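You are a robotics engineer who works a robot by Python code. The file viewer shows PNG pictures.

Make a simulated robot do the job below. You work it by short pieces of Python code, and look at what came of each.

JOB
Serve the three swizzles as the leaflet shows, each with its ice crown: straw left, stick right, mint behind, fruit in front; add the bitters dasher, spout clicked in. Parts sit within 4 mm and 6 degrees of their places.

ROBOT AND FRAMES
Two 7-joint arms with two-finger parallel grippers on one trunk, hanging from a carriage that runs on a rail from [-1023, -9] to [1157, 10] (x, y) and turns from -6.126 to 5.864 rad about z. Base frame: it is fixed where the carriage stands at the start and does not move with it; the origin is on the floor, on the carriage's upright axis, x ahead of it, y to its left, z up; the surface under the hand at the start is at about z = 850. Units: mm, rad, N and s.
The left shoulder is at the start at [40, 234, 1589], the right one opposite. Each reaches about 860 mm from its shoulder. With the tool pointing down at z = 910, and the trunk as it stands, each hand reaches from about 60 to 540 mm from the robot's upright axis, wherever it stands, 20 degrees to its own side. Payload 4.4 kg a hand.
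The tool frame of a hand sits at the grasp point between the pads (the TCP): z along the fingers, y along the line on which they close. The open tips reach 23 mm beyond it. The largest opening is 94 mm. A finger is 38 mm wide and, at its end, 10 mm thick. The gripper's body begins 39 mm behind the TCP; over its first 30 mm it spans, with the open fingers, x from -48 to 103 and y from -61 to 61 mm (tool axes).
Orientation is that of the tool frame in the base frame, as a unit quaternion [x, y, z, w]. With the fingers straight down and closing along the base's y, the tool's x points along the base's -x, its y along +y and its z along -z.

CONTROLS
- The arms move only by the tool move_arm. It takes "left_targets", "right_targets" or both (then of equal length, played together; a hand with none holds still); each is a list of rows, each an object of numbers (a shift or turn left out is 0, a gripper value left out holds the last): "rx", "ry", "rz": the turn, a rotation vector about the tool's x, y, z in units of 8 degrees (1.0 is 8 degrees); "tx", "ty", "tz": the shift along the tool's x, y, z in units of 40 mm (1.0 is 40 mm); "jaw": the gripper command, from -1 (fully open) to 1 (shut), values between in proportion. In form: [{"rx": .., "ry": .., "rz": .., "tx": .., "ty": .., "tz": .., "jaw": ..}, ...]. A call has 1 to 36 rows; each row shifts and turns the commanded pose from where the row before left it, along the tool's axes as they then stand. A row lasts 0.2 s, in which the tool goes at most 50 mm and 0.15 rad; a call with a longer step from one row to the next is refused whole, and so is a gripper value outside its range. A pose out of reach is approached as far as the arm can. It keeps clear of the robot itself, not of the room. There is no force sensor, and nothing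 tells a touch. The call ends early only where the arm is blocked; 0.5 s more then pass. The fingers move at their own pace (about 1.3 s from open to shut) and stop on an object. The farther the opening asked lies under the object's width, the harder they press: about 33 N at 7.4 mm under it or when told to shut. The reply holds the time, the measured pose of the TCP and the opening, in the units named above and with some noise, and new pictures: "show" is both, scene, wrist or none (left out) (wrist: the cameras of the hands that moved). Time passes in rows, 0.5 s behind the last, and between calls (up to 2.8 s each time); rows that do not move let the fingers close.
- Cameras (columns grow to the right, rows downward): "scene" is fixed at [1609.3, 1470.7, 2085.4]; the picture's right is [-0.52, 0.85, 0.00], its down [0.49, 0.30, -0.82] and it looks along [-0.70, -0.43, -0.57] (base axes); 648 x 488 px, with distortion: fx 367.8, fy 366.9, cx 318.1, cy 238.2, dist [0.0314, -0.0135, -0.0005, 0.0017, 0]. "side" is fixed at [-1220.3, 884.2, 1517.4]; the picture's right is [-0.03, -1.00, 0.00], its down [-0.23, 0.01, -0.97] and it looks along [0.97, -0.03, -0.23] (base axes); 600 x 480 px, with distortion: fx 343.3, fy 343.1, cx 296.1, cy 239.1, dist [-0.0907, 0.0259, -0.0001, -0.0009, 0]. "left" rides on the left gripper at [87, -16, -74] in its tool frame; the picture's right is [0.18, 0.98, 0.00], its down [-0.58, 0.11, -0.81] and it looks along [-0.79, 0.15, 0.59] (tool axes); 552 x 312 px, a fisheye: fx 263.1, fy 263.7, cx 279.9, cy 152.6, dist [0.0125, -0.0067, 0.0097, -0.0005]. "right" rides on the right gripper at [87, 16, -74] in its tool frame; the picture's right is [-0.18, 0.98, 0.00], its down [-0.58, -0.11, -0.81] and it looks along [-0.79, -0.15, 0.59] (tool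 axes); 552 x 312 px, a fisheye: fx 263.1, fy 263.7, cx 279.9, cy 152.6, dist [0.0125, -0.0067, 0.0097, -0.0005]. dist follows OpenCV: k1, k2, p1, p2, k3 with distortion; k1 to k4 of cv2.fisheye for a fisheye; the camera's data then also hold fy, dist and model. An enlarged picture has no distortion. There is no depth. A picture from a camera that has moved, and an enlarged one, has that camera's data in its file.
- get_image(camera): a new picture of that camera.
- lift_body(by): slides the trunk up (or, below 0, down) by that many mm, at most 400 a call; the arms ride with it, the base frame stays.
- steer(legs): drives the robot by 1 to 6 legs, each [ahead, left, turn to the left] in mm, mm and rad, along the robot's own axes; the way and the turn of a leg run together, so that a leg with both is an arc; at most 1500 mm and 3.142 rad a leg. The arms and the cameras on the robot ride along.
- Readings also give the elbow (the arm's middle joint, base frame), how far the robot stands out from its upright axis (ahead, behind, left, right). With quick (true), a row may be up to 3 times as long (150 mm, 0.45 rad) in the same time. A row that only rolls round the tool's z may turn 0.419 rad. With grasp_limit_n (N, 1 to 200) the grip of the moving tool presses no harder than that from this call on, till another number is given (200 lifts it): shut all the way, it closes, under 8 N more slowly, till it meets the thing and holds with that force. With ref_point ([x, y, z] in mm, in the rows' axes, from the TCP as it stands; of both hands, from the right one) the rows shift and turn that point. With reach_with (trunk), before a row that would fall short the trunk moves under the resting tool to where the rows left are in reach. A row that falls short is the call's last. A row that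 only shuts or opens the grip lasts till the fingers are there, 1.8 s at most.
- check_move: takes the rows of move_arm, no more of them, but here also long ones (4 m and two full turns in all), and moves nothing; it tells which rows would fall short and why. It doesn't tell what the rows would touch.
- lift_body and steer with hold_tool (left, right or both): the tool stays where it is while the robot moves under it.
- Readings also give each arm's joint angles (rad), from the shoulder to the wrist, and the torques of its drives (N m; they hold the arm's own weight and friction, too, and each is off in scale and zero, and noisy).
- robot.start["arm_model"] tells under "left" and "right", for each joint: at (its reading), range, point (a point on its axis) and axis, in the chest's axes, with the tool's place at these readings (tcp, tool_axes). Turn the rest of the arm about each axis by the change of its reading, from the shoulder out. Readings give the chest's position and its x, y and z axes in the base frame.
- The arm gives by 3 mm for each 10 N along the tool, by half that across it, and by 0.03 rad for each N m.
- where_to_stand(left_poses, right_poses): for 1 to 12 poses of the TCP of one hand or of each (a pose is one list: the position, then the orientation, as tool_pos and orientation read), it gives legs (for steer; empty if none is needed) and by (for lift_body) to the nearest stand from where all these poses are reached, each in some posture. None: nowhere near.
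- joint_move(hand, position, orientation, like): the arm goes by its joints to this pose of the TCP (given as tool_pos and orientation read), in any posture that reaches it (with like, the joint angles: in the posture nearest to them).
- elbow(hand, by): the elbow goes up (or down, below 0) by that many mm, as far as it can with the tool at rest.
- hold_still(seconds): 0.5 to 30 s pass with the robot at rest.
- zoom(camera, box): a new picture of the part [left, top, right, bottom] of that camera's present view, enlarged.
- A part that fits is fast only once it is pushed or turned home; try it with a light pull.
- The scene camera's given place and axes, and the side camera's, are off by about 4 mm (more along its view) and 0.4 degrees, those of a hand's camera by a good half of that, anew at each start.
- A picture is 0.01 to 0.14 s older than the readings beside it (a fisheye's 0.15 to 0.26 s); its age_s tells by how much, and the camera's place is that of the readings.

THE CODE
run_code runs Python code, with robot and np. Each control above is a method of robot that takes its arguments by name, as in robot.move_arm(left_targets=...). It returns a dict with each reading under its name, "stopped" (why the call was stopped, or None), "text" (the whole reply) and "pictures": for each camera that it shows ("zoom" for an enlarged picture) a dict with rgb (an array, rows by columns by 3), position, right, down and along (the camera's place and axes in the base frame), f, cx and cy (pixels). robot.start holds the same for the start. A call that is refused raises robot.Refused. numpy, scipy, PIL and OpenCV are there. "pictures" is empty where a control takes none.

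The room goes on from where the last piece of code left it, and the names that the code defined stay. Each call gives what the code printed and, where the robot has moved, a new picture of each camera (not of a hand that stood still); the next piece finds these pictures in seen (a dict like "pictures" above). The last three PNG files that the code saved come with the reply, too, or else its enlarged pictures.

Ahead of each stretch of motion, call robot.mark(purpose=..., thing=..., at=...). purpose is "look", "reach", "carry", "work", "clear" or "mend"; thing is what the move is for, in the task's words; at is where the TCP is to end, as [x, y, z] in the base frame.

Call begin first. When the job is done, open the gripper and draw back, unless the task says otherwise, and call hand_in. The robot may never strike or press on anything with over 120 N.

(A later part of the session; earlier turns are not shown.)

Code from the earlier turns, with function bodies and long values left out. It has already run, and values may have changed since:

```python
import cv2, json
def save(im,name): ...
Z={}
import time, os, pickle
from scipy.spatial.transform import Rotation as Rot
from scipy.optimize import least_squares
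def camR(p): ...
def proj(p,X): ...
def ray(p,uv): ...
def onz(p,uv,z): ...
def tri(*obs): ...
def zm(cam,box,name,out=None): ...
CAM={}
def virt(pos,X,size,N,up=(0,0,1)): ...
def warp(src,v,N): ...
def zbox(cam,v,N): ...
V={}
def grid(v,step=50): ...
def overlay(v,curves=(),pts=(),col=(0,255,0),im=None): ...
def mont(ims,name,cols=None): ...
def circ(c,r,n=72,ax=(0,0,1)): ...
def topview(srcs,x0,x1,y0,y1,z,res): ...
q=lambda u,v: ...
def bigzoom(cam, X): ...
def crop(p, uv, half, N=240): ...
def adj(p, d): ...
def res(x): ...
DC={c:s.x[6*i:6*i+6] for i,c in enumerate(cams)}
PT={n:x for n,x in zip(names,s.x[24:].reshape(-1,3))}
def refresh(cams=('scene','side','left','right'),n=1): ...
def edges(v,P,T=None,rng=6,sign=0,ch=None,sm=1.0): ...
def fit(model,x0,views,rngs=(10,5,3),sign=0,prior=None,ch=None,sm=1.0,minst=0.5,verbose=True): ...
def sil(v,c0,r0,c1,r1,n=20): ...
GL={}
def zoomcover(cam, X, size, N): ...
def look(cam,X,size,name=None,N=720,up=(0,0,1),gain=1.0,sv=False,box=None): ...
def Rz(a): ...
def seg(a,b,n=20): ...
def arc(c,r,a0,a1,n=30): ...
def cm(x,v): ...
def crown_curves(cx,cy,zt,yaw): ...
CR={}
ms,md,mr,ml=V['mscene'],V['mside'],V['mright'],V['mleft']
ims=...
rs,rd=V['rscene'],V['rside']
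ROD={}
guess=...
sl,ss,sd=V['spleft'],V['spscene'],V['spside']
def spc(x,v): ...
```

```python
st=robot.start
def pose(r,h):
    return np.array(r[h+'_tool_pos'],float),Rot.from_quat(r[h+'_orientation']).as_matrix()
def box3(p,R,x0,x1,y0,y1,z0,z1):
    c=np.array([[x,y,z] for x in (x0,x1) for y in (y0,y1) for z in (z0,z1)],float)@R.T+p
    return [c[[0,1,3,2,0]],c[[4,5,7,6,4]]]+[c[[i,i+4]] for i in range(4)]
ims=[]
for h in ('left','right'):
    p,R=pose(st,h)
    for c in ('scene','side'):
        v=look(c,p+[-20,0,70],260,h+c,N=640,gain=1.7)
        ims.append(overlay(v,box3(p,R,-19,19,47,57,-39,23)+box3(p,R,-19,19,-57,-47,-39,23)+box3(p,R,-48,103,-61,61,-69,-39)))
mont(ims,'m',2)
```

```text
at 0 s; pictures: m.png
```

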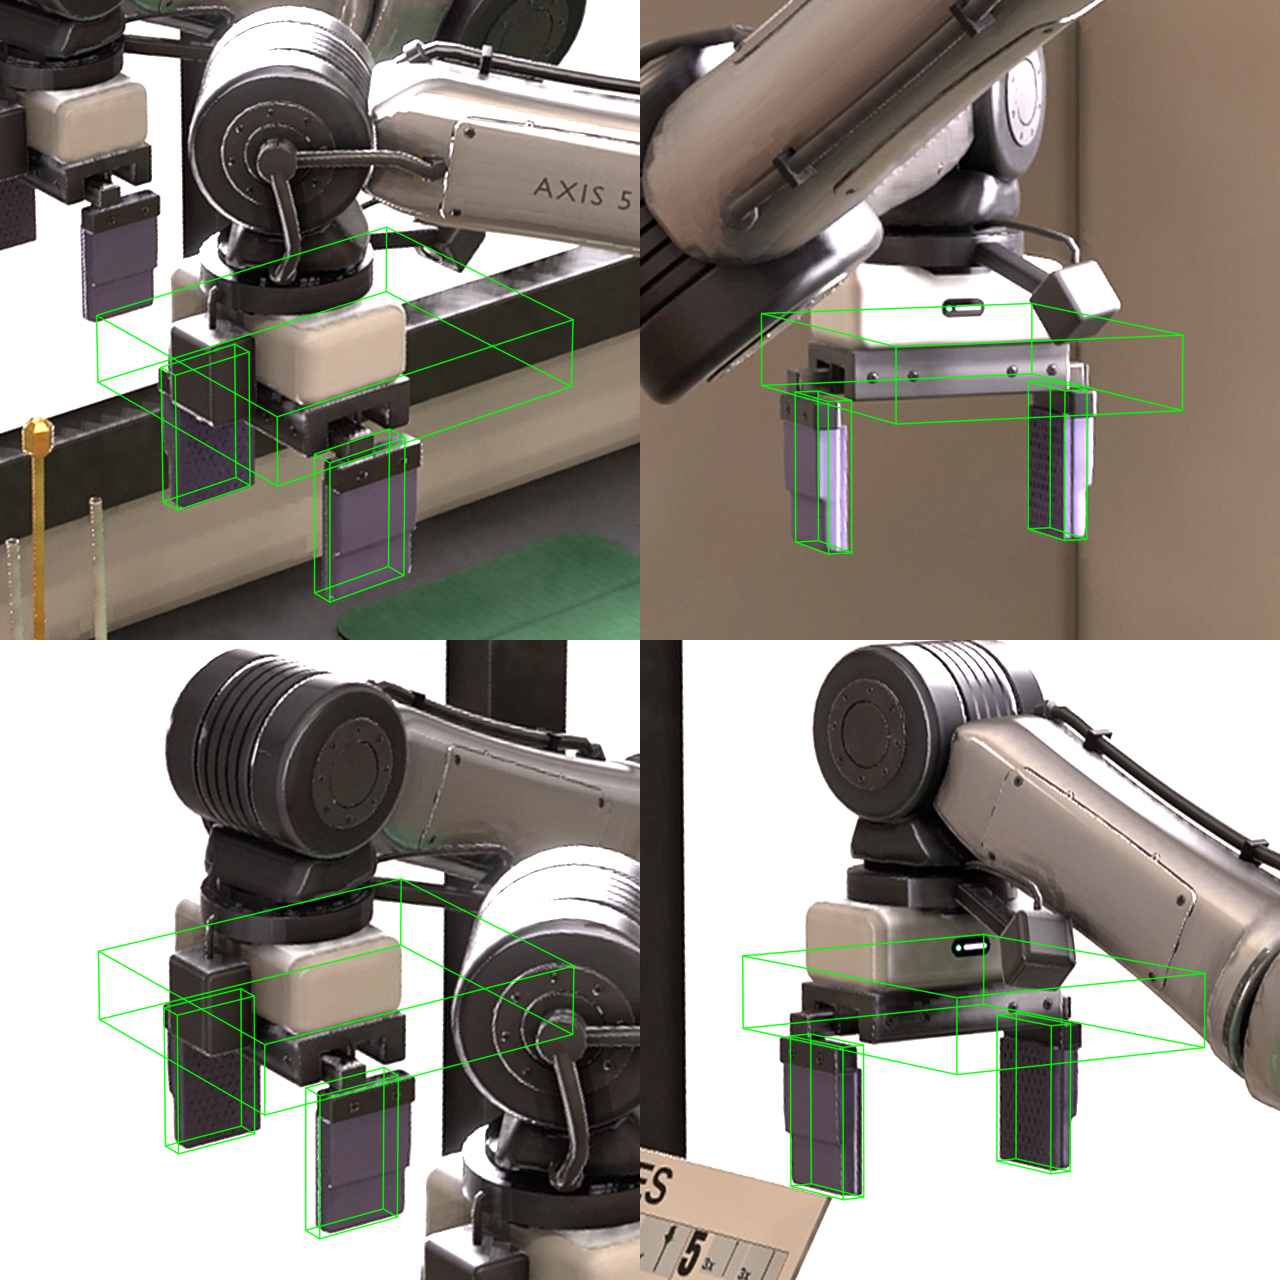

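```python
# slot end depth from the side view
def cyl_hit(v,uv,c,r):
    d=ray(v,uv);o=v['position'];a=d[:2]@d[:2];b=2*d[:2]@(o[:2]-c[:2]);cc=(o[:2]-c[:2])@(o[:2]-c[:2])-r*r
    t=(-b-np.sqrt(b*b-4*a*cc))/(2*a);return o+t*d-c
c=np.r_[CR[2][:3]]
print([cyl_hit(V['c2side'],u,c,24.4) for u in ((199,259),(240,232))],[cyl_hit(V['c2left'],u,c,24.4) for u in ((229,334),(274,313))])
# leaflet, rectified
TL,TR,BL,BR=[PT[k] for k in ('lfTL','lfTR','lfBL','lfBR')]
def leaf(cam,u0,u1,w0,w1,N=700,box=None):
    P=lambda u,w:TL+np.multiply.outer(u,TR-TL)+np.multiply.outer(w,BL-TL)
    H=int(N*(w1-w0)*300/((u1-u0)*420))
    u,w=np.meshgrid(np.linspace(u0,u1,N),np.linspace(w0,w1,H))
    X=P(u,w).reshape(-1,3); uv=proj(CAM[cam],X)
    if box is None: box=[max(0,int(uv[:,0].min())),max(0,int(uv[:,1].min())),int(uv[:,0].max())+1,int(uv[:,1].max())+1]
    z=dict(robot.zoom(camera=cam,box=box)['pictures']['zoom'])
    for k in ('position','right','down','along'): z[k]=CAM[cam][k]
    q=proj(z,X).astype(np.float32)
    return np.clip(cv2.remap(z['rgb'],q[:,0].reshape(H,N),q[:,1].reshape(H,N),cv2.INTER_CUBIC)*1.7,0,255).astype(np.uint8)
a=leaf('left',.40,.60,.64,.98,500);b=leaf('left',.59,.79,.64,.98,500);c=leaf('left',.78,.98,.64,.98,500)
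mont([a,b,c],'m')
zm('scene',[0,100,260,300],'w1');zm('side',[430,130,600,330],'w2')
```

```text
[array([-17.91,  16.57, -12.86]), array([-21.81,  10.95,  -7.95])] [array([-17.94,  16.54, -11.7 ]), array([-22.01,  10.53,  -7.03])]
at 0 s; pictures: m.png, w1.png, w2.png
```

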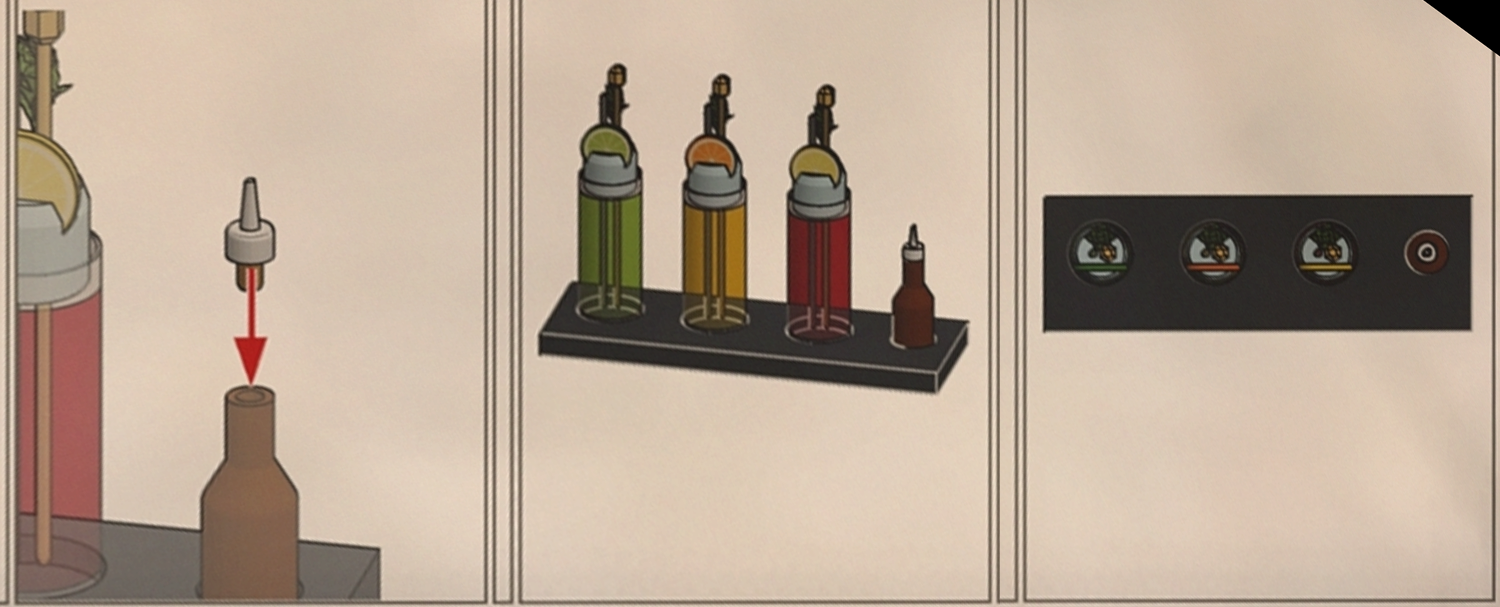

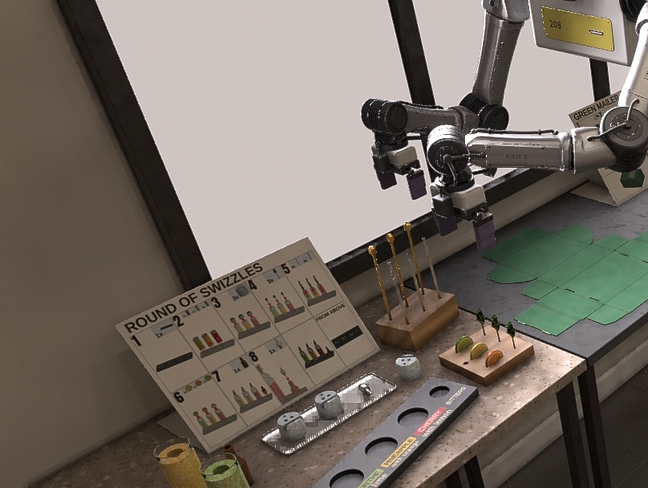

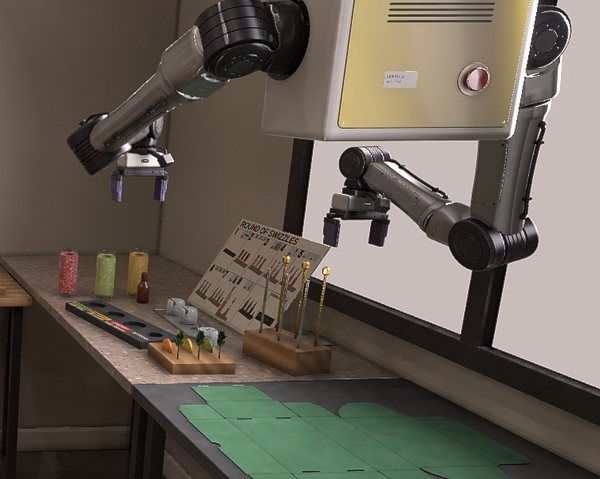

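```python
w1=adj(Z['w1'],DC['scene']);w2=adj(Z['w2'],DC['side'])
print('counter back',onz(w1,(30,480),851),onz(w1,(455,303),851),onz(w2,(402,377),851),onz(w2,(595,468),851))
def ony(p,uv,y):
    d=ray(p,uv);o=p['position'];return o+d*(y-o[1])/d[1]
for y in (-450,-480,-500,-520,-550): print(y,ony(w1,(211,284),y),ony(w1,(112,20),y),ony(w2,(303,235),y),ony(w1,(330,266),y),ony(w2,(560,376),y),ony(w1,(393,20),y),ony(w2,(470,345),y))
AM=robot.start['arm_model']
def fk(h,q,full=False):
    m=AM[h];R=np.eye(3);t=np.zeros(3);pts=[]
    for i in range(7):
        a=np.array(m['axis'][i]);a=a/np.linalg.norm(a);p=np.array(m['point'][i])
        pts.append(R@p+t)
        Ri=Rot.from_rotvec(a*(q[i]-m['at'][i])).as_matrix()
        t=t+R@(p-Ri@p);R=R@Ri
    P=R@np.array(m['tcp'])+t;RT=R@np.array(m['tool_axes']).T
    return (P,RT,np.array(pts)) if full else (P,RT)
def ik(h,P,R,chest,head,q0,w=0.02):
    Rc=Rz(np.degrees(head));Pc=Rc.T@(np.array(P)-chest);Rt=Rc.T@R
    lo,hi=np.array(AM[h]['range']).T
    def r(q):
        p,RR=fk(h,q); return np.r_[(p-Pc)/100,Rot.from_matrix(RR@Rt.T).as_rotvec(),w*(q-q0)*0.1]
    s=least_squares(r,np.clip(q0,lo+.061,hi-.061),bounds=(lo+.06,hi-.06))
    p,RR,pts=fk(h,s.x,True)
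    return s.x,np.linalg.norm(s.fun[:6])*100,Rc@pts[3]+chest
RD=np.diag([-1.,1,-1])
def Rtool(yaw,pitch=0,roll=0):
    return Rz(yaw)@RD@Rot.from_euler('y',pitch,degrees=True).as_matrix()@Rot.from_euler('x',roll,degrees=True).as_matrix()
qL=np.array(st['left_joint angles']);qR=np.array(st['right_joint angles'])
print(fk('left',qL)[0]+st['chest position'],fk('right',qR)[0]+st['chest position'])
TY=12.75
for X,zc in ((620,1500),(620,1420),(680,1500)):
  print('stand',X,zc)
  for n,P,yaw in [('red',[1164,124,985],0),('green',[1127,16,985],0),('yellow',[1145,-96,985],0),('w1',[967,99,993],0),('w3',[772,55,993],0),('bottle',[1066,-86,935],0)]:
    q,e,el=ik('left',P,Rtool(yaw),np.array([X,0,zc]),0,qL);print(n,q,round(e,1),el)
```

```text
counter back [1281.79 -450.79  851.  ] [ 396.69 -240.12  851.  ] [ 411.88 -437.45  851.  ] [ -24.91 -464.11  851.  ]
-450 [ 834.11 -450.   1067.98] [ 814.99 -450.   1624.3 ] [ 869.56 -450.   1098.83] [ 566.61 -450.    980.14] [  58.14 -450.    992.17] [ 230.05 -450.   1487.82] [ 259.98 -450.    982.03]
-480 [ 821.99 -480.   1052.06] [ 802.58 -480.   1617.07] [ 916.67 -480.   1089.39] [ 550.32 -480.    962.86] [  86.99 -480.    980.33] [ 208.5  -480.   1478.46] [ 293.37 -480.    969.96]
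-500 [ 813.91 -500.   1041.45] [ 794.3  -500.   1612.25] [ 948.08 -500.   1083.1 ] [ 539.46 -500.    951.33] [ 106.23 -500.    972.43] [ 194.13 -500.   1472.22] [ 315.64 -500.    961.92]
-520 [ 805.84 -520.   1030.84] [ 786.03 -520.   1607.43] [ 979.49 -520.   1076.8 ] [ 528.59 -520.    939.81] [ 125.46 -520.    964.54] [ 179.76 -520.   1465.98] [ 337.9  -520.    953.87]
-550 [ 793.72 -550.   1014.93] [ 773.61 -550.   1600.21] [1026.6  -550.   1067.37] [ 512.3  -550.    922.52] [ 154.31 -550.    952.7 ] [ 158.21 -550.   1456.63] [ 371.29 -550.    941.8 ]
[ 605.93  141.1  1265.14] [ 429.05 -287.25 1186.59]
stand 620 1500
red [ 0.72  0.29 -1.08  1.13  0.77 -1.37  0.72] 0.0 [ 912.47  314.22 1233.38]
green [ 0.7   0.12 -1.15  1.13  0.69 -1.41  0.89] 0.0 [ 911.99  250.72 1221.73]
yellow [ 0.81 -0.23 -1.18  0.63  0.69 -1.28  0.85] 0.0 [ 928.2   119.38 1263.28]
w1 [ 0.42  0.49 -1.17  1.82  0.57 -1.54  1.12] 0.0 [ 811.53  384.42 1190.59]
w3 [ 0.15  0.47 -1.39  2.1   0.23 -1.66  1.42] 0.0 [ 716.49  377.21 1157.05]
bottle [ 0.63 -0.11 -1.24  0.92  0.58 -1.3   1.  ] 0.0 [ 886.74  163.52 1208.86]
stand 620 1420
red [ 0.77  0.36 -1.04  1.36  0.81 -1.56  0.8 ] 0.0 [ 921.13  341.48 1171.92]
green [ 0.76  0.18 -1.11  1.37  0.74 -1.61  0.97] 0.0 [ 926.07  273.72 1157.59]
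yellow [ 0.85 -0.13 -1.15  0.98  0.71 -1.52  0.97] 0.0 [ 944.55  159.29 1186.35]
w1 [ 0.49  0.52 -1.12  2.02  0.67 -1.74  1.2 ] 0.0 [ 830.59  394.73 1126.07]
w3 [ 0.2   0.45 -1.37  2.32  0.3  -1.9   1.49] 0.0 [ 736.02  370.77 1078.21]
bottle [ 0.68 -0.03 -1.21  1.22  0.62 -1.53  1.1 ] 0.0 [ 902.17  194.32 1135.49]
stand 680 1500
red [ 0.62  0.39 -1.09  1.39  0.72 -1.43  0.85] 0.0 [ 938.04  349.85 1216.58]
green [ 0.6   0.2  -1.17  1.38  0.63 -1.48  1.02] 0.0 [ 941.98  280.25 1200.29]
yellow [ 0.69 -0.11 -1.22  1.01  0.62 -1.41  1.02] 0.0 [ 964.75  165.92 1223.22]
w1 [ 0.33  0.53 -1.21  1.95  0.49 -1.57  1.21] 0.0 [ 839.46  398.67 1183.86]
w3 [ 0.06  0.48 -1.47  2.14  0.1  -1.67  1.49] 0.0 [ 742.55  380.63 1154.59]
bottle [ 0.54 -0.03 -1.28  1.16  0.51 -1.39  1.13] 0.0 [ 918.18  192.51 1183.5 ]
at 0 s; pictures: none, as the robot has not moved
```

```python
# trunk box from the pictures
for n,u in {'BLbot':(328,141),'BRbot':(512,138),'FLbot':(262,134)}.items():
    d=ray(w2,u);o=w2['position'];xx=-92 if n[0]=='B' else 92;print(n,o+d*(xx-o[0])/d[0])
def segbox(a,b,lo,hi):
    P=np.linspace(a,b,12);return np.linalg.norm(np.maximum(0,np.maximum(lo-P,P-hi)),axis=1).min()
LO=np.array([-95,-160,-175]);HI=np.array([95,160,120])
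def ik2(h,P,R,chest,head,q0):
    Rc=Rz(head);Pc=Rc.T@(np.array(P,float)-chest);Rt=Rc.T@R
    lo,hi=np.array(AM[h]['range']).T;mid=(lo+hi)/2;hw=(hi-lo)/2
    def r(q):
        p,RR,pts=fk(h,q,True)
        cl=min(segbox(pts[3],pts[5],LO,HI),segbox(pts[5],p,LO,HI))
        m=np.minimum(q-lo,hi-q)
        return np.r_[(p-Pc)/20,Rot.from_matrix(RR@Rt.T).as_rotvec()*5,.01*(q-q0),.1*np.maximum(0,.45-m),.002*max(0,110-cl)]
    s=least_squares(r,np.clip(q0,lo+.011,hi-.011),bounds=(lo+.01,hi-.01),max_nfev=60)
    p,RR,pts=fk(h,s.x,True);q=s.x
    return q,np.linalg.norm(s.fun[:6])*20,np.minimum(q-lo,hi-q).min(),min(segbox(pts[3],pts[5],LO,HI),segbox(pts[5],p,LO,HI)),Rc@pts[3]+chest
Y=-77.25
SETS={'A':[('red',[1164,124,995],Y),('yellow',[1145,-96,995],Y),('yellowup',[1145,-96,1110],Y),('w1',[967,99,1003],Y),('w3',[772,55,1003],Y),('w3up',[772,55,1040],Y)],
'B':[('c1',[926,-128,897],-91),('c3',[659,-95,893],38),('g1',[967,99,1070],Y),('g3',[772,55,1070],Y)],
'C':[('ma',[482,-36,935],-91),('mc',[484,63,935],-91),('m1',[970,85,1090],Y),('st3',[463,-250,1096],Y),('st3up',[463,-250,1170],Y),('g1hi',[964,113,1310],Y),('g1lo',[964,113,1090],Y),('g3hi',[772,70,1310],Y),('fr',[575,63,903],0),('fr1',[994,119,1065],12.75)]}
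def ev(k,X,h,zc,pr=False):
    o=[]
    for n,P,yaw in SETS[k]:
        q,e,m,cl,el=ik2('left',P,Rtool(yaw),np.array([X,0,zc]),h,qL)
        o.append((e,m,cl))
        if pr: print(n,q,round(e,1),round(m,2),round(cl),el.round())
    o=np.array(o);return o[:,0].max().round(1),o[:,1].min().round(2),o[:,2].min().round()
t=time.time()
for k,Xs in (('A',(620,680)),('B',(460,520)),('C',(280,330,380))):
    for X in Xs:
        print(k,X,[(h,*map(float,ev(k,X,h,1570))) for h in (-15,-30,-40)])
print(time.time()-t)
```

```text
BLbot [ -92.    142.6  1434.22]
BRbot [ -92.   -139.79 1437.02]
FLbot [  92.    140.4  1433.24]
A 620 [(-15, 0.0, 0.41, 183.0), (-30, 0.0, 0.36, 183.0), (-40, 0.0, 0.33, 184.0)]
A 680 [(-15, 0.0, 0.4, 180.0), (-30, 0.0, 0.38, 182.0), (-40, 0.0, 0.37, 183.0)]
B 460 [(-15, 9.5, 0.15, 199.0), (-30, 0.0, 0.38, 219.0), (-40, 0.0, 0.31, 212.0)]
B 520 [(-15, 0.0, 0.3, 197.0), (-30, 0.0, 0.31, 185.0), (-40, 0.0, 0.26, 180.0)]
C 280 [(-15, 4.5, 0.15, 163.0), (-30, 0.0, 0.3, 199.0), (-40, 0.0, 0.18, 215.0)]
C 330 [(-15, 0.0, 0.13, 126.0), (-30, 0.0, 0.15, 158.0), (-40, 0.0, 0.04, 179.0)]
C 380 [(-15, 0.0, 0.06, 95.0), (-30, 0.0, 0.01, 121.0), (-40, 19.5, 0.01, 144.0)]
10.677523612976074
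at 0 s; pictures: none, as the robot has not moved
```

```python
print(ev('A',640,-28,1570,True));print(ev('B',480,-28,1570,True));print(ev('C',280,-28,1560,True))
for P,pit in (([100,-255,1210],0),([140,-250,1200],0),([180,-240,1200],0),([120,-240,1180],0)):
    q,e,m,cl,el=ik2('right',P,Rtool(0,pit),np.array([0,0,1590.]),0,qR);print(P,q,round(e,1),round(m,2),round(cl),el.round())
import inspect
print([a for a in dir(robot) if not a.startswith('_')])
```

```text
red [ 0.51  0.86 -1.23  1.46  0.92 -1.02 -0.2 ] 0.0 0.99 348 [1032.  358. 1343.]
yellow [ 0.67  0.39 -1.27  1.18  0.83 -1.19 -0.05] 0.0 0.79 276 [1043.  182. 1296.]
yellowup [ 0.76  0.52 -1.22  1.54  0.89 -1.45  0.08] 0.0 0.56 304 [1074.  218. 1331.]
w1 [ 0.37  0.89 -1.45  1.93  0.52 -1.13  0.39] 0.0 0.59 268 [ 999.  381. 1328.]
w3 [ 0.23  0.61 -1.7   2.02  0.16 -1.39  0.79] 0.0 0.49 208 [ 937.  323. 1254.]
w3up [ 0.26  0.63 -1.71  2.15  0.17 -1.49  0.81] 0.0 0.37 181 [ 946.  326. 1259.]
(np.float64(0.0), np.float64(0.37), np.float64(181.0))
c1 [ 0.6   0.15 -1.36  0.78  0.79 -0.95 -0.32] 0.0 0.55 231 [ 829.  107. 1265.]
c3 [ 0.06  0.16 -1.17  1.34  0.12 -1.22  2.28] 0.0 0.56 224 [ 669.  199. 1197.]
g1 [ 0.54  0.96 -1.23  1.79  0.89 -1.19  0.  ] 0.0 0.73 331 [ 879.  382. 1371.]
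g3 [ 0.42  0.83 -1.46  2.15  0.52 -1.38  0.52] 0.0 0.37 208 [ 848.  360. 1321.]
(np.float64(0.0), np.float64(0.37), np.float64(208.0))
ma [ 0.39  0.42 -1.67  1.67  0.38 -1.23  0.44] 0.0 0.77 238 [ 602.  237. 1232.]
mc [ 0.31  0.65 -1.68  1.81  0.27 -1.15  0.44] 0.0 0.7 251 [ 603.  322. 1257.]
m1 [ 0.73  0.68 -0.9   1.07  0.99 -1.34 -0.61] 0.0 0.67 336 [ 721.  275. 1345.]
st3 [ 0.73 -0.03 -1.64  1.6   0.73 -1.57  0.8 ] 0.0 0.37 220 [ 624.   34. 1281.]
st3up [ 0.97 -0.05 -1.72  1.76  0.96 -1.58  0.99] 0.0 0.35 191 [ 671.    2. 1346.]
g1hi [ 1.07  1.   -1.08  1.52  1.31 -1.62 -0.41] 0.0 0.39 404 [ 747.  358. 1465.]
g1lo [ 0.72  0.75 -0.94  1.13  1.05 -1.3  -0.61] 0.0 0.7 348 [ 717.  303. 1353.]
g3hi [ 1.09  1.12 -1.28  2.2   1.32 -1.57  0.18] 0.0 0.32 327 [ 729.  394. 1480.]
fr [ 0.06  0.6  -1.11  1.61  0.35 -1.11  1.5 ] 0.0 0.9 279 [ 545.  339. 1237.]
fr1 [ 0.72  0.62 -0.79  0.86  0.94 -1.29  0.77] 0.0 0.72 327 [ 719.  258. 1336.]
(np.float64(0.0), np.float64(0.32), np.float64(191.0))
[100, -255, 1210] [-0.04  1.19 -1.02  2.5   0.81 -1.39  1.19] 43.4 0.01 155 [  50. -571. 1424.]
[140, -250, 1200] [ 0.09  1.12 -1.1   2.5   0.7  -1.49  1.27] 25.4 0.01 145 [  72. -559. 1404.]
[180, -240, 1200] [ 0.03  1.02 -0.93  2.5   0.64 -1.62  1.21] 11.2 0.01 143 [  65. -540. 1372.]
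[120, -240, 1180] [ 0.06  1.09 -1.21  2.5   0.49 -1.48  1.34] 18.8 0.01 130 [  63. -552. 1391.]
['Refused', 'start']
at 0 s; pictures: none, as the robot has not moved
```

```python
for q in ([-.55,.1,0,2.35,0,-1.7,0],[-.7,.1,0,2.35,0,-1.65,0],[-.85,.1,0,2.4,0,-1.55,0],[-1.0,.1,0,2.42,0,-1.42,0],[-1.05,.1,0,2.42,0,-0.8,0]):
    p,R,pts=fk('right',np.array(q),True);print(q,'tcp',p+[0,0,1590],'z',R[:,2],'wrist',pts[5]+[0,0,1590],'elbow',pts[3]+[0,0,1590])
for X,h,z in ((230,-30,1500),(250,-30,1520),(280,-28,1560)): print(X,h,z,ev('C',X,h,z))
for X,h,z in ((640,-28,1590),(660,-28,1590)): print(X,h,z,ev('A',X,h,z))
for X,h,z in ((480,-28,1590),(510,-28,1590)): print(X,h,z,ev('B',X,h,z))
```

```text
[-0.55, 0.1, 0, 2.35, 0, -1.7, 0] tcp [ 212.02 -264.02 1138.  ] z [ 0.1  -0.08 -0.99] wrist [ 195.46 -251.14 1298.64] elbow [-128.08 -271.73 1255.92]
[-0.7, 0.1, 0, 2.35, 0, -1.65, 0] tcp [ 150.62 -263.51 1117.15] z [ 0.   -0.08 -1.  ] wrist [ 150.17 -251.14 1278.68] elbow [-176.11 -271.73 1284.79]
[-0.85, 0.1, 0, 2.4, 0, -1.55, 0] tcp [ 105.12 -260.57 1120.21] z [ 0.   -0.07 -1.  ] wrist [ 104.67 -249.89 1281.85] elbow [-219.3  -271.73 1320.51]
[-1.0, 0.1, 0, 2.42, 0, -1.42, 0] tcp [  59.95 -258.16 1120.2 ] z [ 0.   -0.05 -1.  ] wrist [  59.53 -249.41 1281.96] elbow [-256.66 -271.73 1362.29]
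[-1.05, 0.1, 0, 2.42, 0, -0.8, 0] tcp [ 131.54 -248.62 1144.99] z [ 0.54  0.   -0.84] wrist [  44.11 -249.41 1281.37] elbow [-267.67 -271.73 1377.4 ]
230 -30 1500 (np.float64(0.0), np.float64(0.39), np.float64(230.0))
250 -30 1520 (np.float64(0.0), np.float64(0.36), np.float64(215.0))
280 -28 1560 (np.float64(0.0), np.float64(0.32), np.float64(191.0))
640 -28 1590 (np.float64(0.0), np.float64(0.43), np.float64(196.0))
660 -28 1590 (np.float64(0.0), np.float64(0.44), np.float64(196.0))
480 -28 1590 (np.float64(0.0), np.float64(0.43), np.float64(220.0))
510 -28 1590 (np.float64(0.0), np.float64(0.39), np.float64(205.0))
at 0 s; pictures: none, as the robot has not moved
```

```python
from scipy.spatial.transform import Slerp
S={'r':st}
CMD={h:pose(st,h) for h in ('left','right')}
def jaw(op): return float(np.clip(1-op/47.,-1,1))
def plan(P0,R0,wps,acc=14.):
    """wps: dict(p,R,v mm/row,blend mm,op opening). Smooth rows of poses."""
    Ps=[np.array(P0,float)];Rs=[R0];vs=[];bl=[];ops=[]
    for w in wps:
        Ps.append(np.array(w.get('p',Ps[-1]),float));Rs.append(w.get('R',Rs[-1]));vs.append(w.get('v',42.));bl.append(w.get('b',25.));ops.append(w.get('op'))
    n=len(wps);sl=Slerp(np.arange(n+1),Rot.from_matrix(np.array(Rs)))
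    L=[max(np.linalg.norm(Ps[i+1]-Ps[i]),1e-6) for i in range(n)]
    u=np.linspace(0,n,n*400+1);i=np.minimum(u.astype(int),n-1)
    P=np.array(Ps)[i]+(np.array(Ps)[i+1]-np.array(Ps)[i])*(u-i)[:,None]
    for k in range(1,n):
        b=min(bl[k-1],L[k-1]*.5,L[k]*.5)
        if b<=0.01: continue
        a0=k-b/L[k-1];a1=k+b/L[k];m=(u>a0)&(u<a1)
        t=np.where(u[m]<k,.5*(u[m]-a0)/(k-a0),.5+.5*(u[m]-k)/(a1-k))[:,None]
        A=Ps[k]+(Ps[k-1]-Ps[k])*b/L[k-1];B=Ps[k]+(Ps[k+1]-Ps[k])*b/L[k]
        P[m]=(1-t)**2*A+2*t*(1-t)*Ps[k]+t*t*B
    RR=sl(u);dp=np.linalg.norm(np.diff(P,axis=0),axis=1);da=(RR[:-1].inv()*RR[1:]).magnitude()
    ds=np.maximum(np.maximum(dp,da*320),1e-9);vm=np.array(vs)[i[:-1]].astype(float)
    v=np.r_[vm,vm[-1]];v[0]=min(v[0],4);v[-1]=min(v[-1],2)
    for k in range(1,n):
        d0=(Ps[k]-Ps[k-1])/L[k-1];d1=(Ps[k+1]-Ps[k])/L[k];ang=np.arccos(np.clip(d0@d1,-1,1))
        if ang>.2:
            b=min(bl[k-1],L[k-1]*.5,L[k]*.5);v[k*400]=min(v[k*400],max(3,np.sqrt(acc*b/np.tan(min(ang,3)/2))))
    for k in range(len(ds)): v[k+1]=min(v[k+1],np.sqrt(v[k]**2+2*acc*ds[k]))
    for k in range(len(ds)-1,-1,-1): v[k]=min(v[k],np.sqrt(v[k+1]**2+2*acc*ds[k]))
    T=np.r_[0,np.cumsum(2*ds/(v[:-1]+v[1:]))];N=max(1,int(np.ceil(T[-1])))
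    uu=np.interp(np.linspace(0,T[-1],N+1)[1:],T,u);uu[-1]=n
    return [(np.array([np.interp(x,u,P[:,j]) for j in range(3)]),sl(x).as_matrix(),ops[min(int(np.ceil(x-1e-9))-1,n-1)]) for x in uu]
def torows(P,R,pl):
    rows=[]
    for p,r,op in pl:
        t=R.T@(p-P)/40;w=Rot.from_matrix(R.T@r).as_rotvec()/np.radians(8)
        d=dict(tx=t[0],ty=t[1],tz=t[2],rx=w[0],ry=w[1],rz=w[2]);d={k:float(x) for k,x in d.items()}
        if op is not None:d['jaw']=jaw(op)
        rows.append(d);P,R=p,r
    return rows
def rep(r,h='left',tgt=None):
    S['r']=r;p,R=pose(r,h)
    s=f"t={r['clock']} stopped={r['stopped']} p={p} op={r[h+'_opening']} q={r[h+'_joint angles']} el={r[h+'_elbow']} chest={r['chest position']}"
    if tgt is not None: s+=f"\n   err mm {p-tgt[0]} deg {np.degrees(Rot.from_matrix(R@tgt[1].T).as_rotvec())}"
    print(s)
qT=np.array([-.33,.1,0,2.38,0,-1.97,0])
for t in np.linspace(0,1,6):
    p,R,pts=fk('right',qR+(qT-qR)*t,True);print(p+[0,0,1590],R[:,2],pts[3]+[0,0,1590])
qq,e,el=ik('right',[235,-250,1178],Rtool(0,-4),np.array([0,0,1590.]),0,qT);print(qq,e,el,Rtool(0,-4)[:,2])
```

```text
[ 429.75 -286.95 1186.69] [ 0. -0. -1.] [ 125.59 -332.43 1237.43]
[ 397.97 -277.93 1179.44] [ 0.02 -0.01 -1.  ] [  91.46 -320.45 1227.8 ]
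[ 365.34 -271.26 1175.99] [ 0.04 -0.03 -1.  ] [  56.29 -308.38 1221.89]
[ 332.14 -266.95 1176.3 ] [ 0.05 -0.05 -1.  ] [  20.49 -296.23 1219.81]
[ 298.61 -264.97 1180.3 ] [ 0.07 -0.07 -1.  ] [ -15.46 -284.01 1221.61]
[ 264.98 -265.22 1187.93] [ 0.08 -0.09 -0.99] [ -51.12 -271.73 1227.3 ]
[-0.43  0.05  0.03  2.41  0.06 -1.92  0.02] 6.897398099220695e-05 [ -86.66 -253.73 1236.68] [ 0.07  0.   -1.  ]
at 0 s; pictures: none, as the robot has not moved
```

```python
Pt=[228,-242,1175];Rt=Rtool(0,-4)
qq,e,el=ik('right',Pt,Rt,np.array([0,0,1590.]),0,qT);print(qq,e,el)
robot.mark(purpose='clear',thing='idle right hand, out of the way of the window and the sticks',at=Pt)
r=robot.joint_move(hand='right',position=Pt,orientation=Rot.from_matrix(Rt).as_quat().tolist(),like=qq.tolist())
print(r['text']);S['r']=r
quat=lambda R:Rot.from_matrix(R).as_quat().tolist()
w=robot.where_to_stand(left_poses=[list(P)+quat(Rtool(y)) for n,P,y in SETS['A']]);print(w['text'])
```

```text
[-0.45  0.04  0.01  2.42  0.04 -1.9   0.03] 7.631793147803395e-05 [ -95.55 -249.77 1239.79]
clock: 1.9
left_tool_pos: [607.2, 140.0, 1265.4]
left_orientation: [-0.001, 1.0, 0.0, 0.0]
left_opening: 93.9
left_joint angles: [0.965, 0.346, -0.972, 1.292, 0.922, -1.717, 0.723]
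left_joint torques: [20.12, 0.78, 8.98, 4.91, -0.15, 0.1, 0.23]
left_elbow: [348.4, 337.9, 1398.0]
right_tool_pos: [228.2, -242.5, 1175.9]
right_orientation: [-0.002, 0.999, 0.002, 0.033]
right_opening: 93.9
right_joint angles: [-0.452, 0.047, 0.005, 2.423, 0.052, -1.902, 0.033]
right_joint torques: [0.28, 1.21, -0.45, 7.34, -0.03, -0.09, 0.1]
right_elbow: [-97.3, -250.5, 1236.3]
trunk travel left (down, up): [-726.0, 44.0]
robot x, y, heading: [2.4, 0.7, -0.002]
stands out: [662.0, 162.0, 421.0, 303.0]
chest position: [-0.6, -0.3, 1590.1]
chest axes: [[1.0, 0.0, 0.0001], [0.0, 1.0, 0.0], [-0.0001, 0.0, 1.0]]
legs: [[816.3, 7.2, 0.0]]
by: -100.0
at 2 s; pictures: scene, right, side
```

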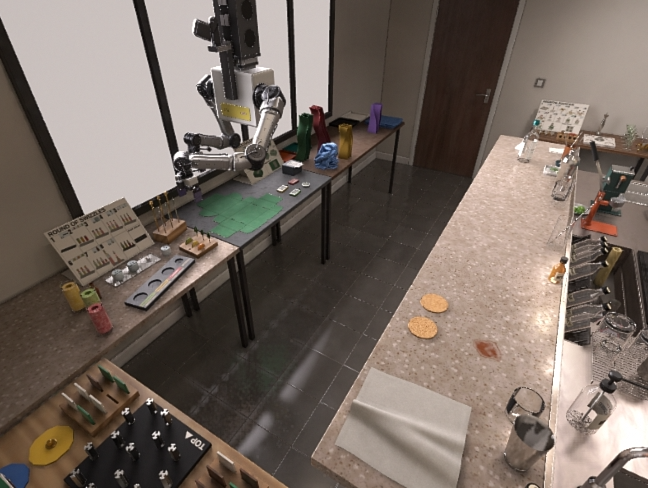

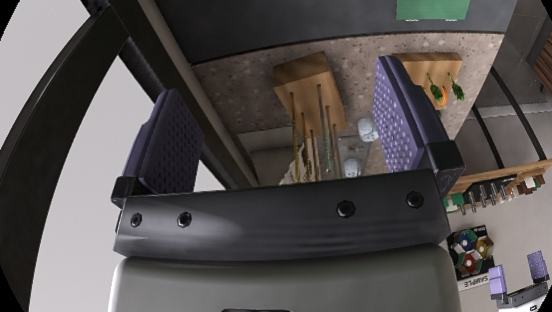

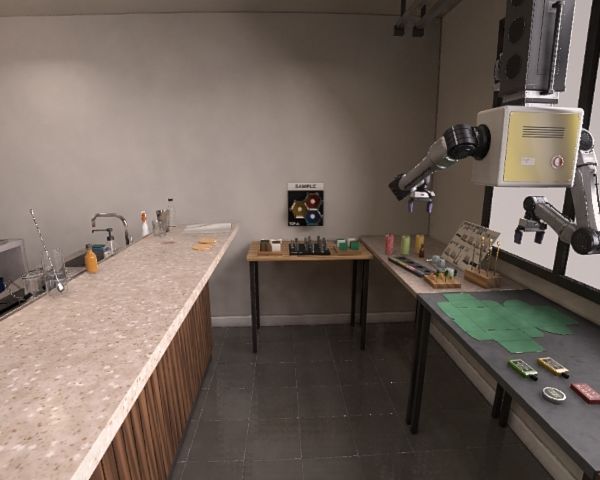

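```python
refresh(('right',))
KEEP=[]
def keep(cam,box):
    z=dict(robot.zoom(camera=cam,box=box)['pictures']['zoom']);z['cam']=cam;KEEP.append(z);return z
keep('right',[265,45,355,135]);keep('right',[395,40,475,120])
def drive(X,hdeg):
    r=S['r'];x,y,h=r['robot x, y, heading'];ch=r['chest position'];ax=r['chest axes'][0]
    x,y,h=ch[0],ch[1],np.arctan2(ax[1],ax[0])
    d=np.array([X-x,(X*0.0087)-y,0]);ph=np.radians(hdeg)-h
    k=1 if abs(ph)<1e-4 else (ph/2)/np.sin(ph/2)
    b=Rz(-np.degrees(h+ph/2))@d*k
    return [float(b[0]),float(b[1]),float(ph)]
leg=drive(670,-28);print(leg)
robot.mark(purpose='reach',thing='cherry swizzle glass',at=[1164,124,990])
r=robot.steer(legs=[leg]);print(r['text']);S['r']=r
```

```text
[655.7029162650595, 169.86502586217102, -0.4886921905584123]
clock: 5.7
left_tool_pos: [1266.3, -165.4, 1265.9]
left_orientation: [0.25, 0.968, 0.0, -0.001]
left_opening: 93.9
left_joint angles: [0.965, 0.346, -0.972, 1.292, 0.922, -1.717, 0.723]
left_joint torques: [20.58, 0.69, 9.5, 5.34, -0.16, 0.14, 0.24]
left_elbow: [1131.8, 133.7, 1400.5]
right_tool_pos: [748.3, -315.9, 1175.0]
right_orientation: [0.251, 0.967, -0.009, 0.033]
right_opening: 93.9
right_joint angles: [-0.45, 0.047, 0.002, 2.421, 0.044, -1.902, 0.038]
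right_joint torques: [-0.63, 0.7, -0.17, 7.58, 0.06, 0.09, 0.02]
right_elbow: [459.3, -168.7, 1238.2]
trunk travel left (down, up): [-726.0, 44.0]
robot x, y, heading: [663.5, 2.9, -0.511]
stands out: [662.0, 161.0, 421.0, 303.0]
chest position: [665.0, 5.0, 1589.4]
chest axes: [[0.8748, -0.4846, -0.0002], [0.4846, 0.8748, 0.0], [0.0001, -0.0001, 1.0]]
at 6 s; pictures: scene, right, left, side, 100_zoom.png, 101_zoom.png
```

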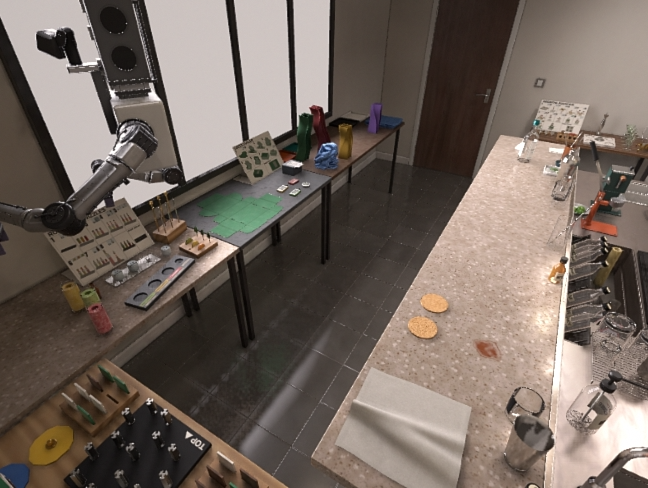

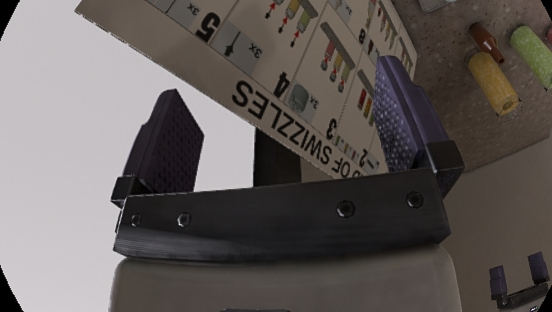

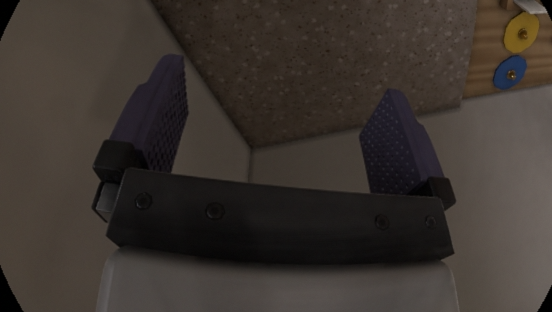

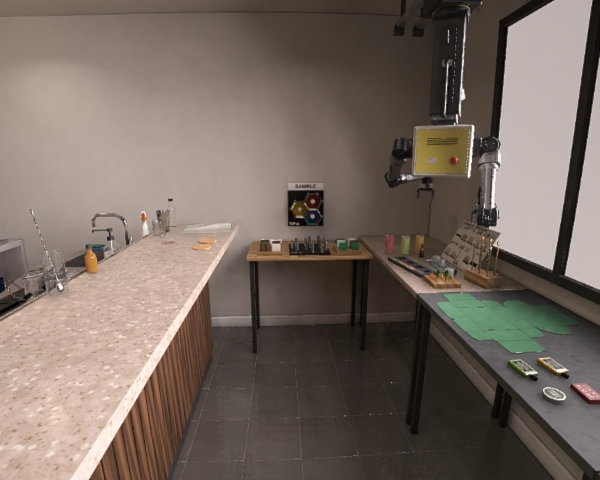

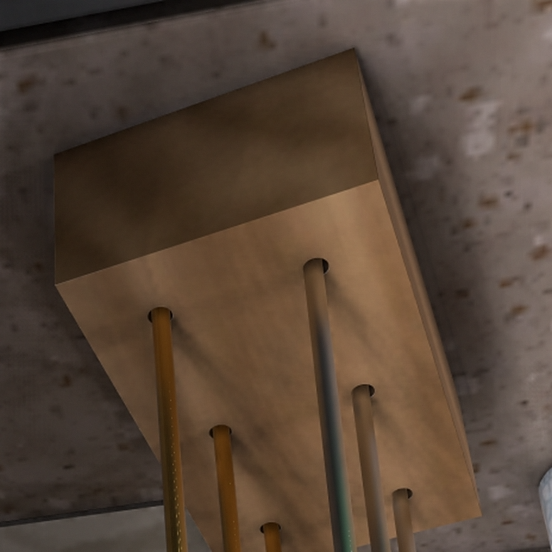

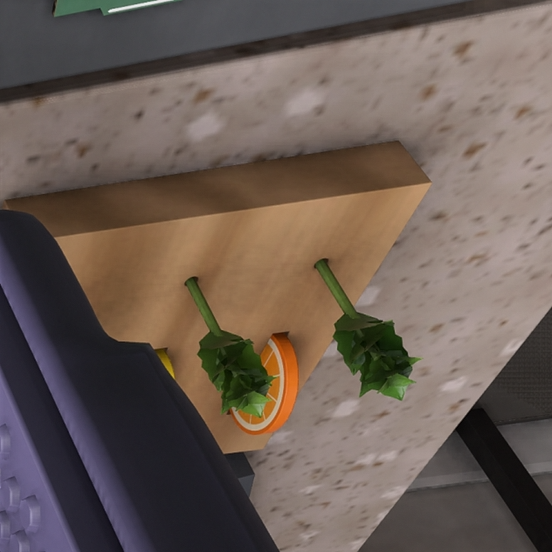

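```python
def go(wps,h='left',check=True,lim=None,base=None,acc=14.,extra=0,show=None):
    P,R=base if base is not None else pose(S['r'],h)
    pl=plan(P,R,wps,acc);rows=torows(P,R,pl)+[{} for i in range(extra)]
    rows=[r if r else {'tx':0.} for r in rows]
    assert len(rows)<=36,len(rows)
    if check:
        c=robot.check_move(**{h+'_targets':rows});t=c['text']
        if check=='only' or 'short' in t.lower() and 'no row' not in t.lower(): print(len(rows),'rows; check:',t);return None
    kw={h+'_targets':rows}
    if lim is not None: kw['grasp_limit_n']=lim
    r=robot.move_arm(**kw);S['tgt']=pl[-1][:2];print(len(rows),'rows',end=' ');rep(r,h,pl[-1]);return r
go([dict(p=[1164.4,124,1050],R=Rtool(Y))],check='only')
```

```text
12 rows; check: every row is in reach
at 6 s; pictures: scene, side
```

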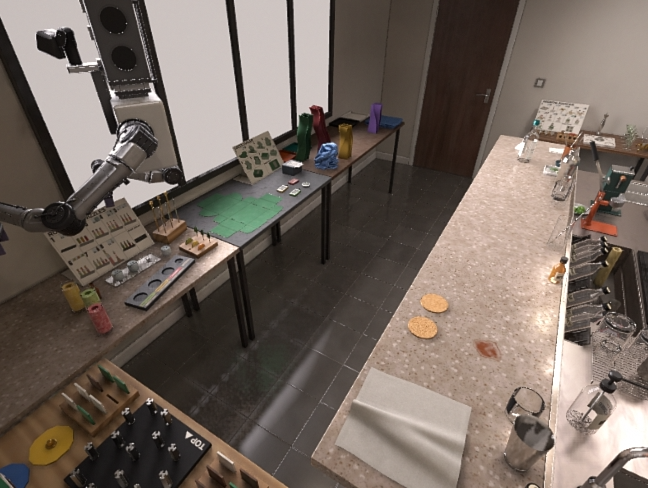

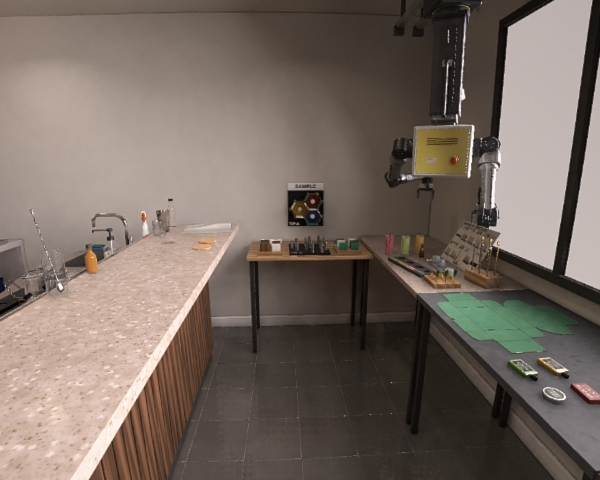

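```python
def go(wps,h='left',check=True,lim=None,base=None,acc=14.,extra=0):
    P,R=base if base is not None else pose(S['r'],h)
    pl=plan(P,R,wps,acc);rows=torows(P,R,pl)+[{'tx':0.} for i in range(extra)]
    assert len(rows)<=36,len(rows)
    if check:
        t=robot.check_move(**{h+'_targets':rows})['text']
        if check=='only' or 'every row is in reach' not in t: print(len(rows),'rows; check:',t);return None
    kw={h+'_targets':rows}
    if lim is not None: kw['grasp_limit_n']=lim
    r=robot.move_arm(**kw);S['tgt']=pl[-1][:2];print(len(rows),'rows',end=' ');rep(r,h,pl[-1]);return r
r=go([dict(p=[1164.4,124,1050],R=Rtool(Y),op=86)])
```

```text
12 rows t=8.6 stopped=None p=[1164.2  123.1 1049.1] op=86.1 q=[0.44, 0.939, -1.157, 1.66, 0.871, -1.107, -0.087] el=[1052.5, 384.8, 1373.8] chest=[665.4, 4.8, 1589.8]
   err mm [-0.2 -0.9 -0.9] deg [-0.09  0.07  0.07]
at 9 s; pictures: scene, left, side
```

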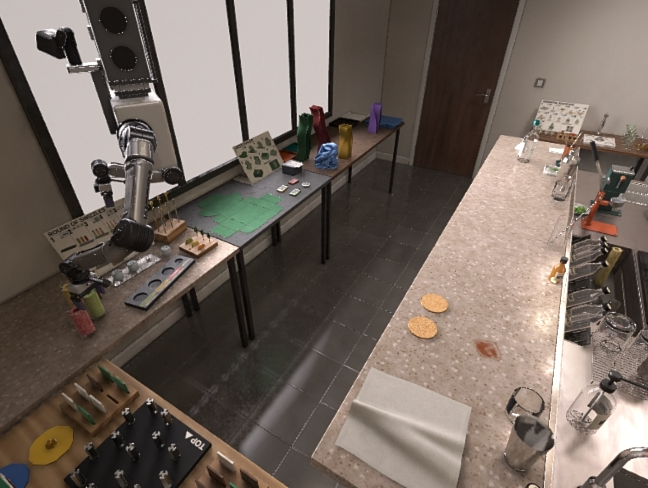

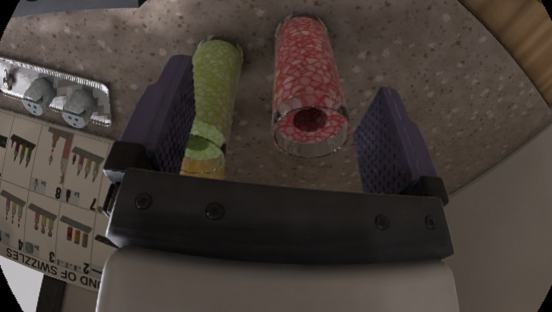

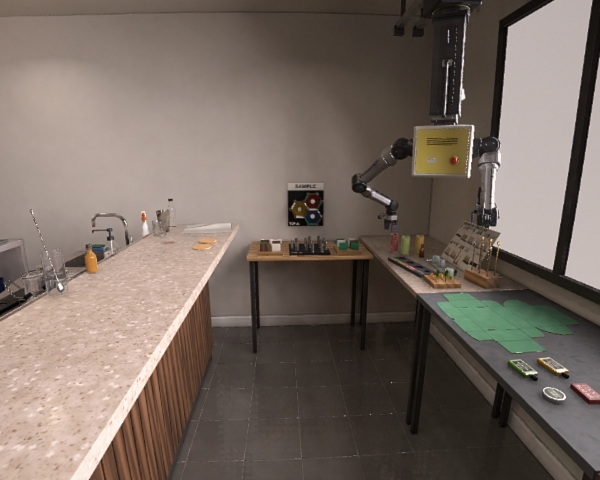

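```python
g=robot.get_image(camera='left');print(g['text'],g.keys())
refresh(('scene','side','left'))
GL['red']=np.array([1164.4,124.0,29])
ims=[]
g=GL['red'];v=look('left',[g[0],g[1],990],90,'t1',N=600,gain=1.5);ims.append(overlay(v,[circ([g[0],g[1],1001],29),circ([g[0],g[1],986],13.2)]))
g=GL['red'];v=look('left',[g[0],g[1],865],90,'t2',N=600,gain=1.5);ims.append(overlay(v,[circ([g[0],g[1],851],29)]+sil(v,[g[0],g[1],851],29,[g[0],g[1],1001],29)))
v=look('left',[885,-127,890],160,'t3',N=600,gain=1.5);ims.append(overlay(v,crown_curves(*CR[1])+crown_curves(*CR[2])))
p,R=pose(S['r'],'left')
def fingers(p,R,op): return box3(p,R,-19,19,op/2,op/2+10,-2,23)+box3(p,R,-19,19,-op/2-10,-op/2,-2,23)
for c in ('scene','side'):
    v=look(c,p,140,'f'+c,N=600,gain=2.2);ims.append(overlay(v,fingers(p,R,86.1)))
v=look('left',p+R@[0,0,10],150,'fl',N=600,gain=2.2);ims.append(overlay(v,fingers(p,R,86.1)))
mont(ims,'m',3)
```

```text
taken dict_keys(['stopped', 'text', 'taken', 'pictures'])
at 9 s; pictures: m.png
```

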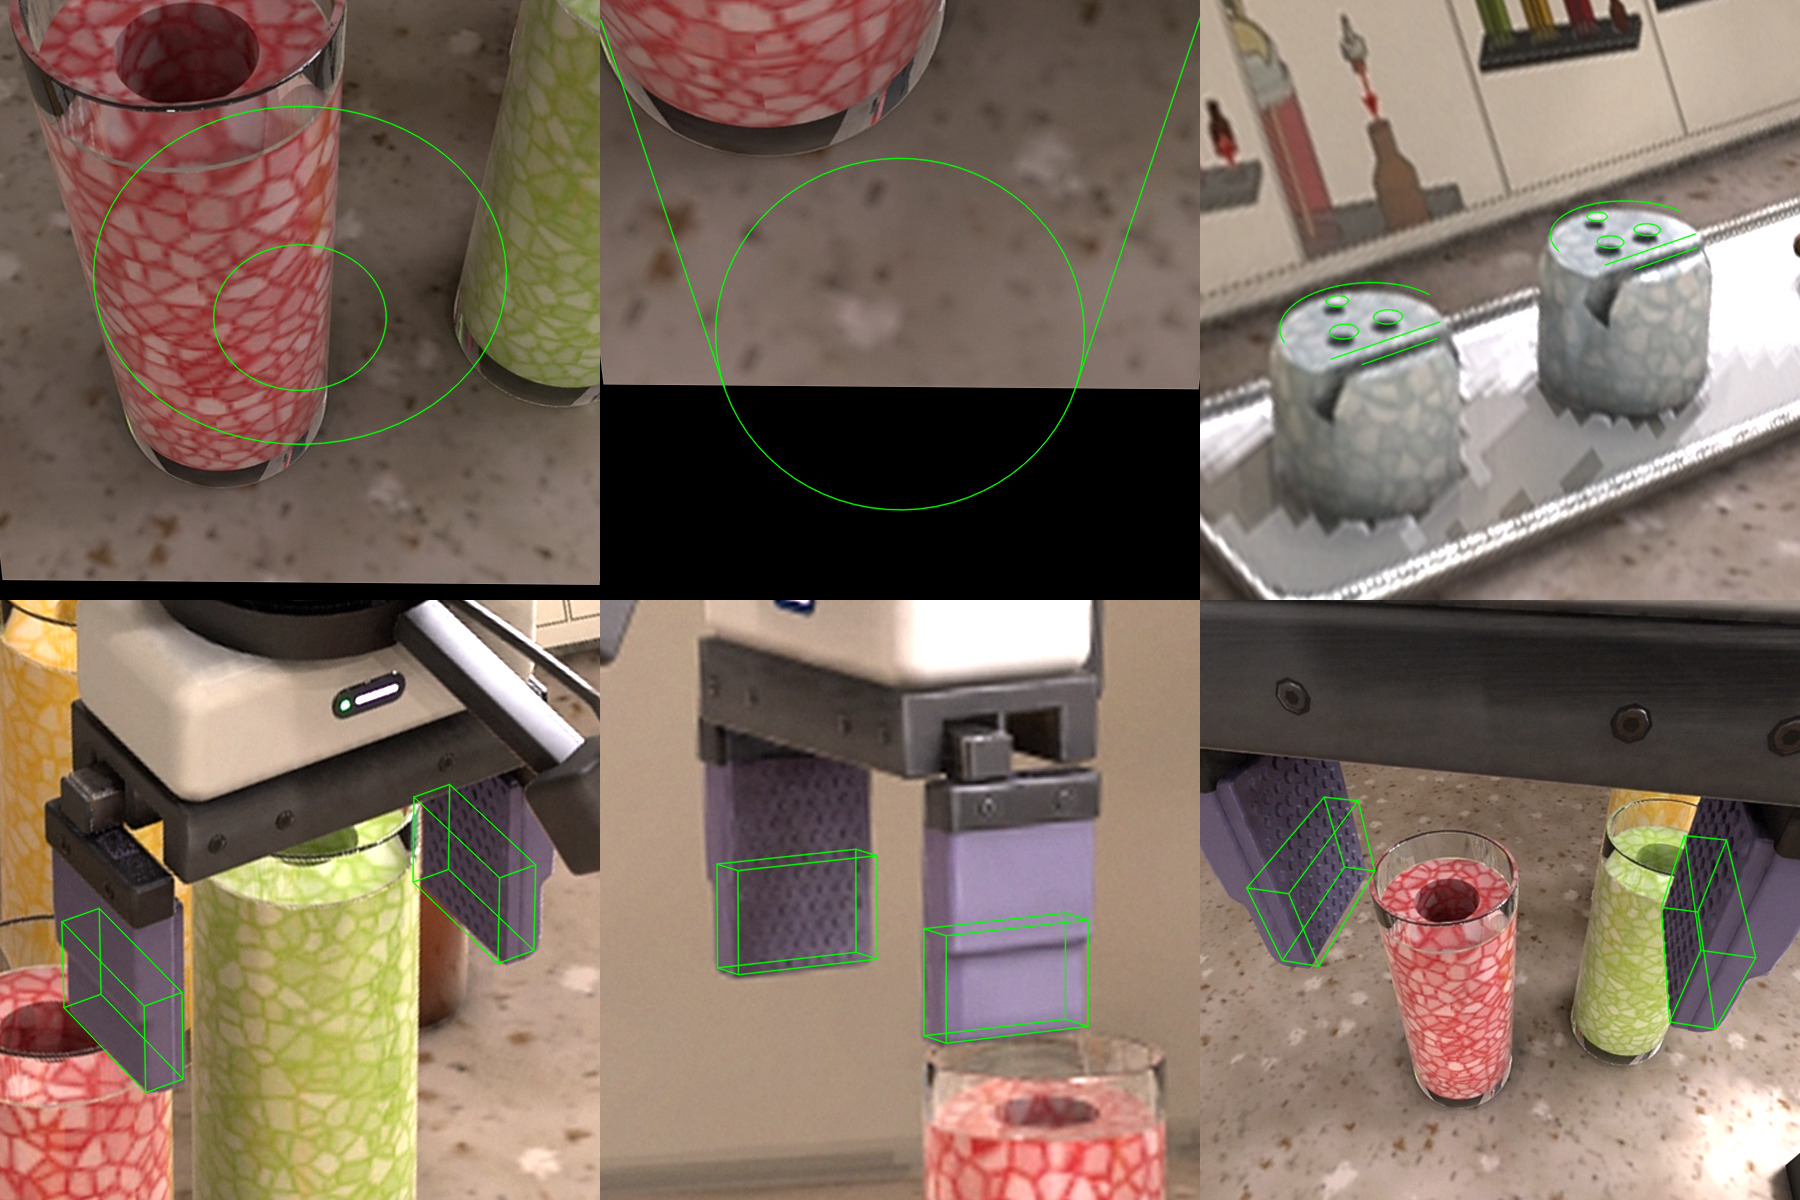

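```python
ims=[]
a=robot.zoom(camera='scene',box=[55,260,163,341])['pictures']['zoom']['rgb'];b=robot.zoom(camera='side',box=[378,220,478,300])['pictures']['zoom']['rgb']
mont([Z['sA']['rgb'],a],'m');mont([Z['dA']['rgb'],b],'m2')
a=robot.zoom(camera='scene',box=[125,215,233,296])['pictures']['zoom']['rgb'];mont([Z['sB']['rgb'],a],'m3')
```

```text
at 9 s; pictures: m.png, m2.png, m3.png
```

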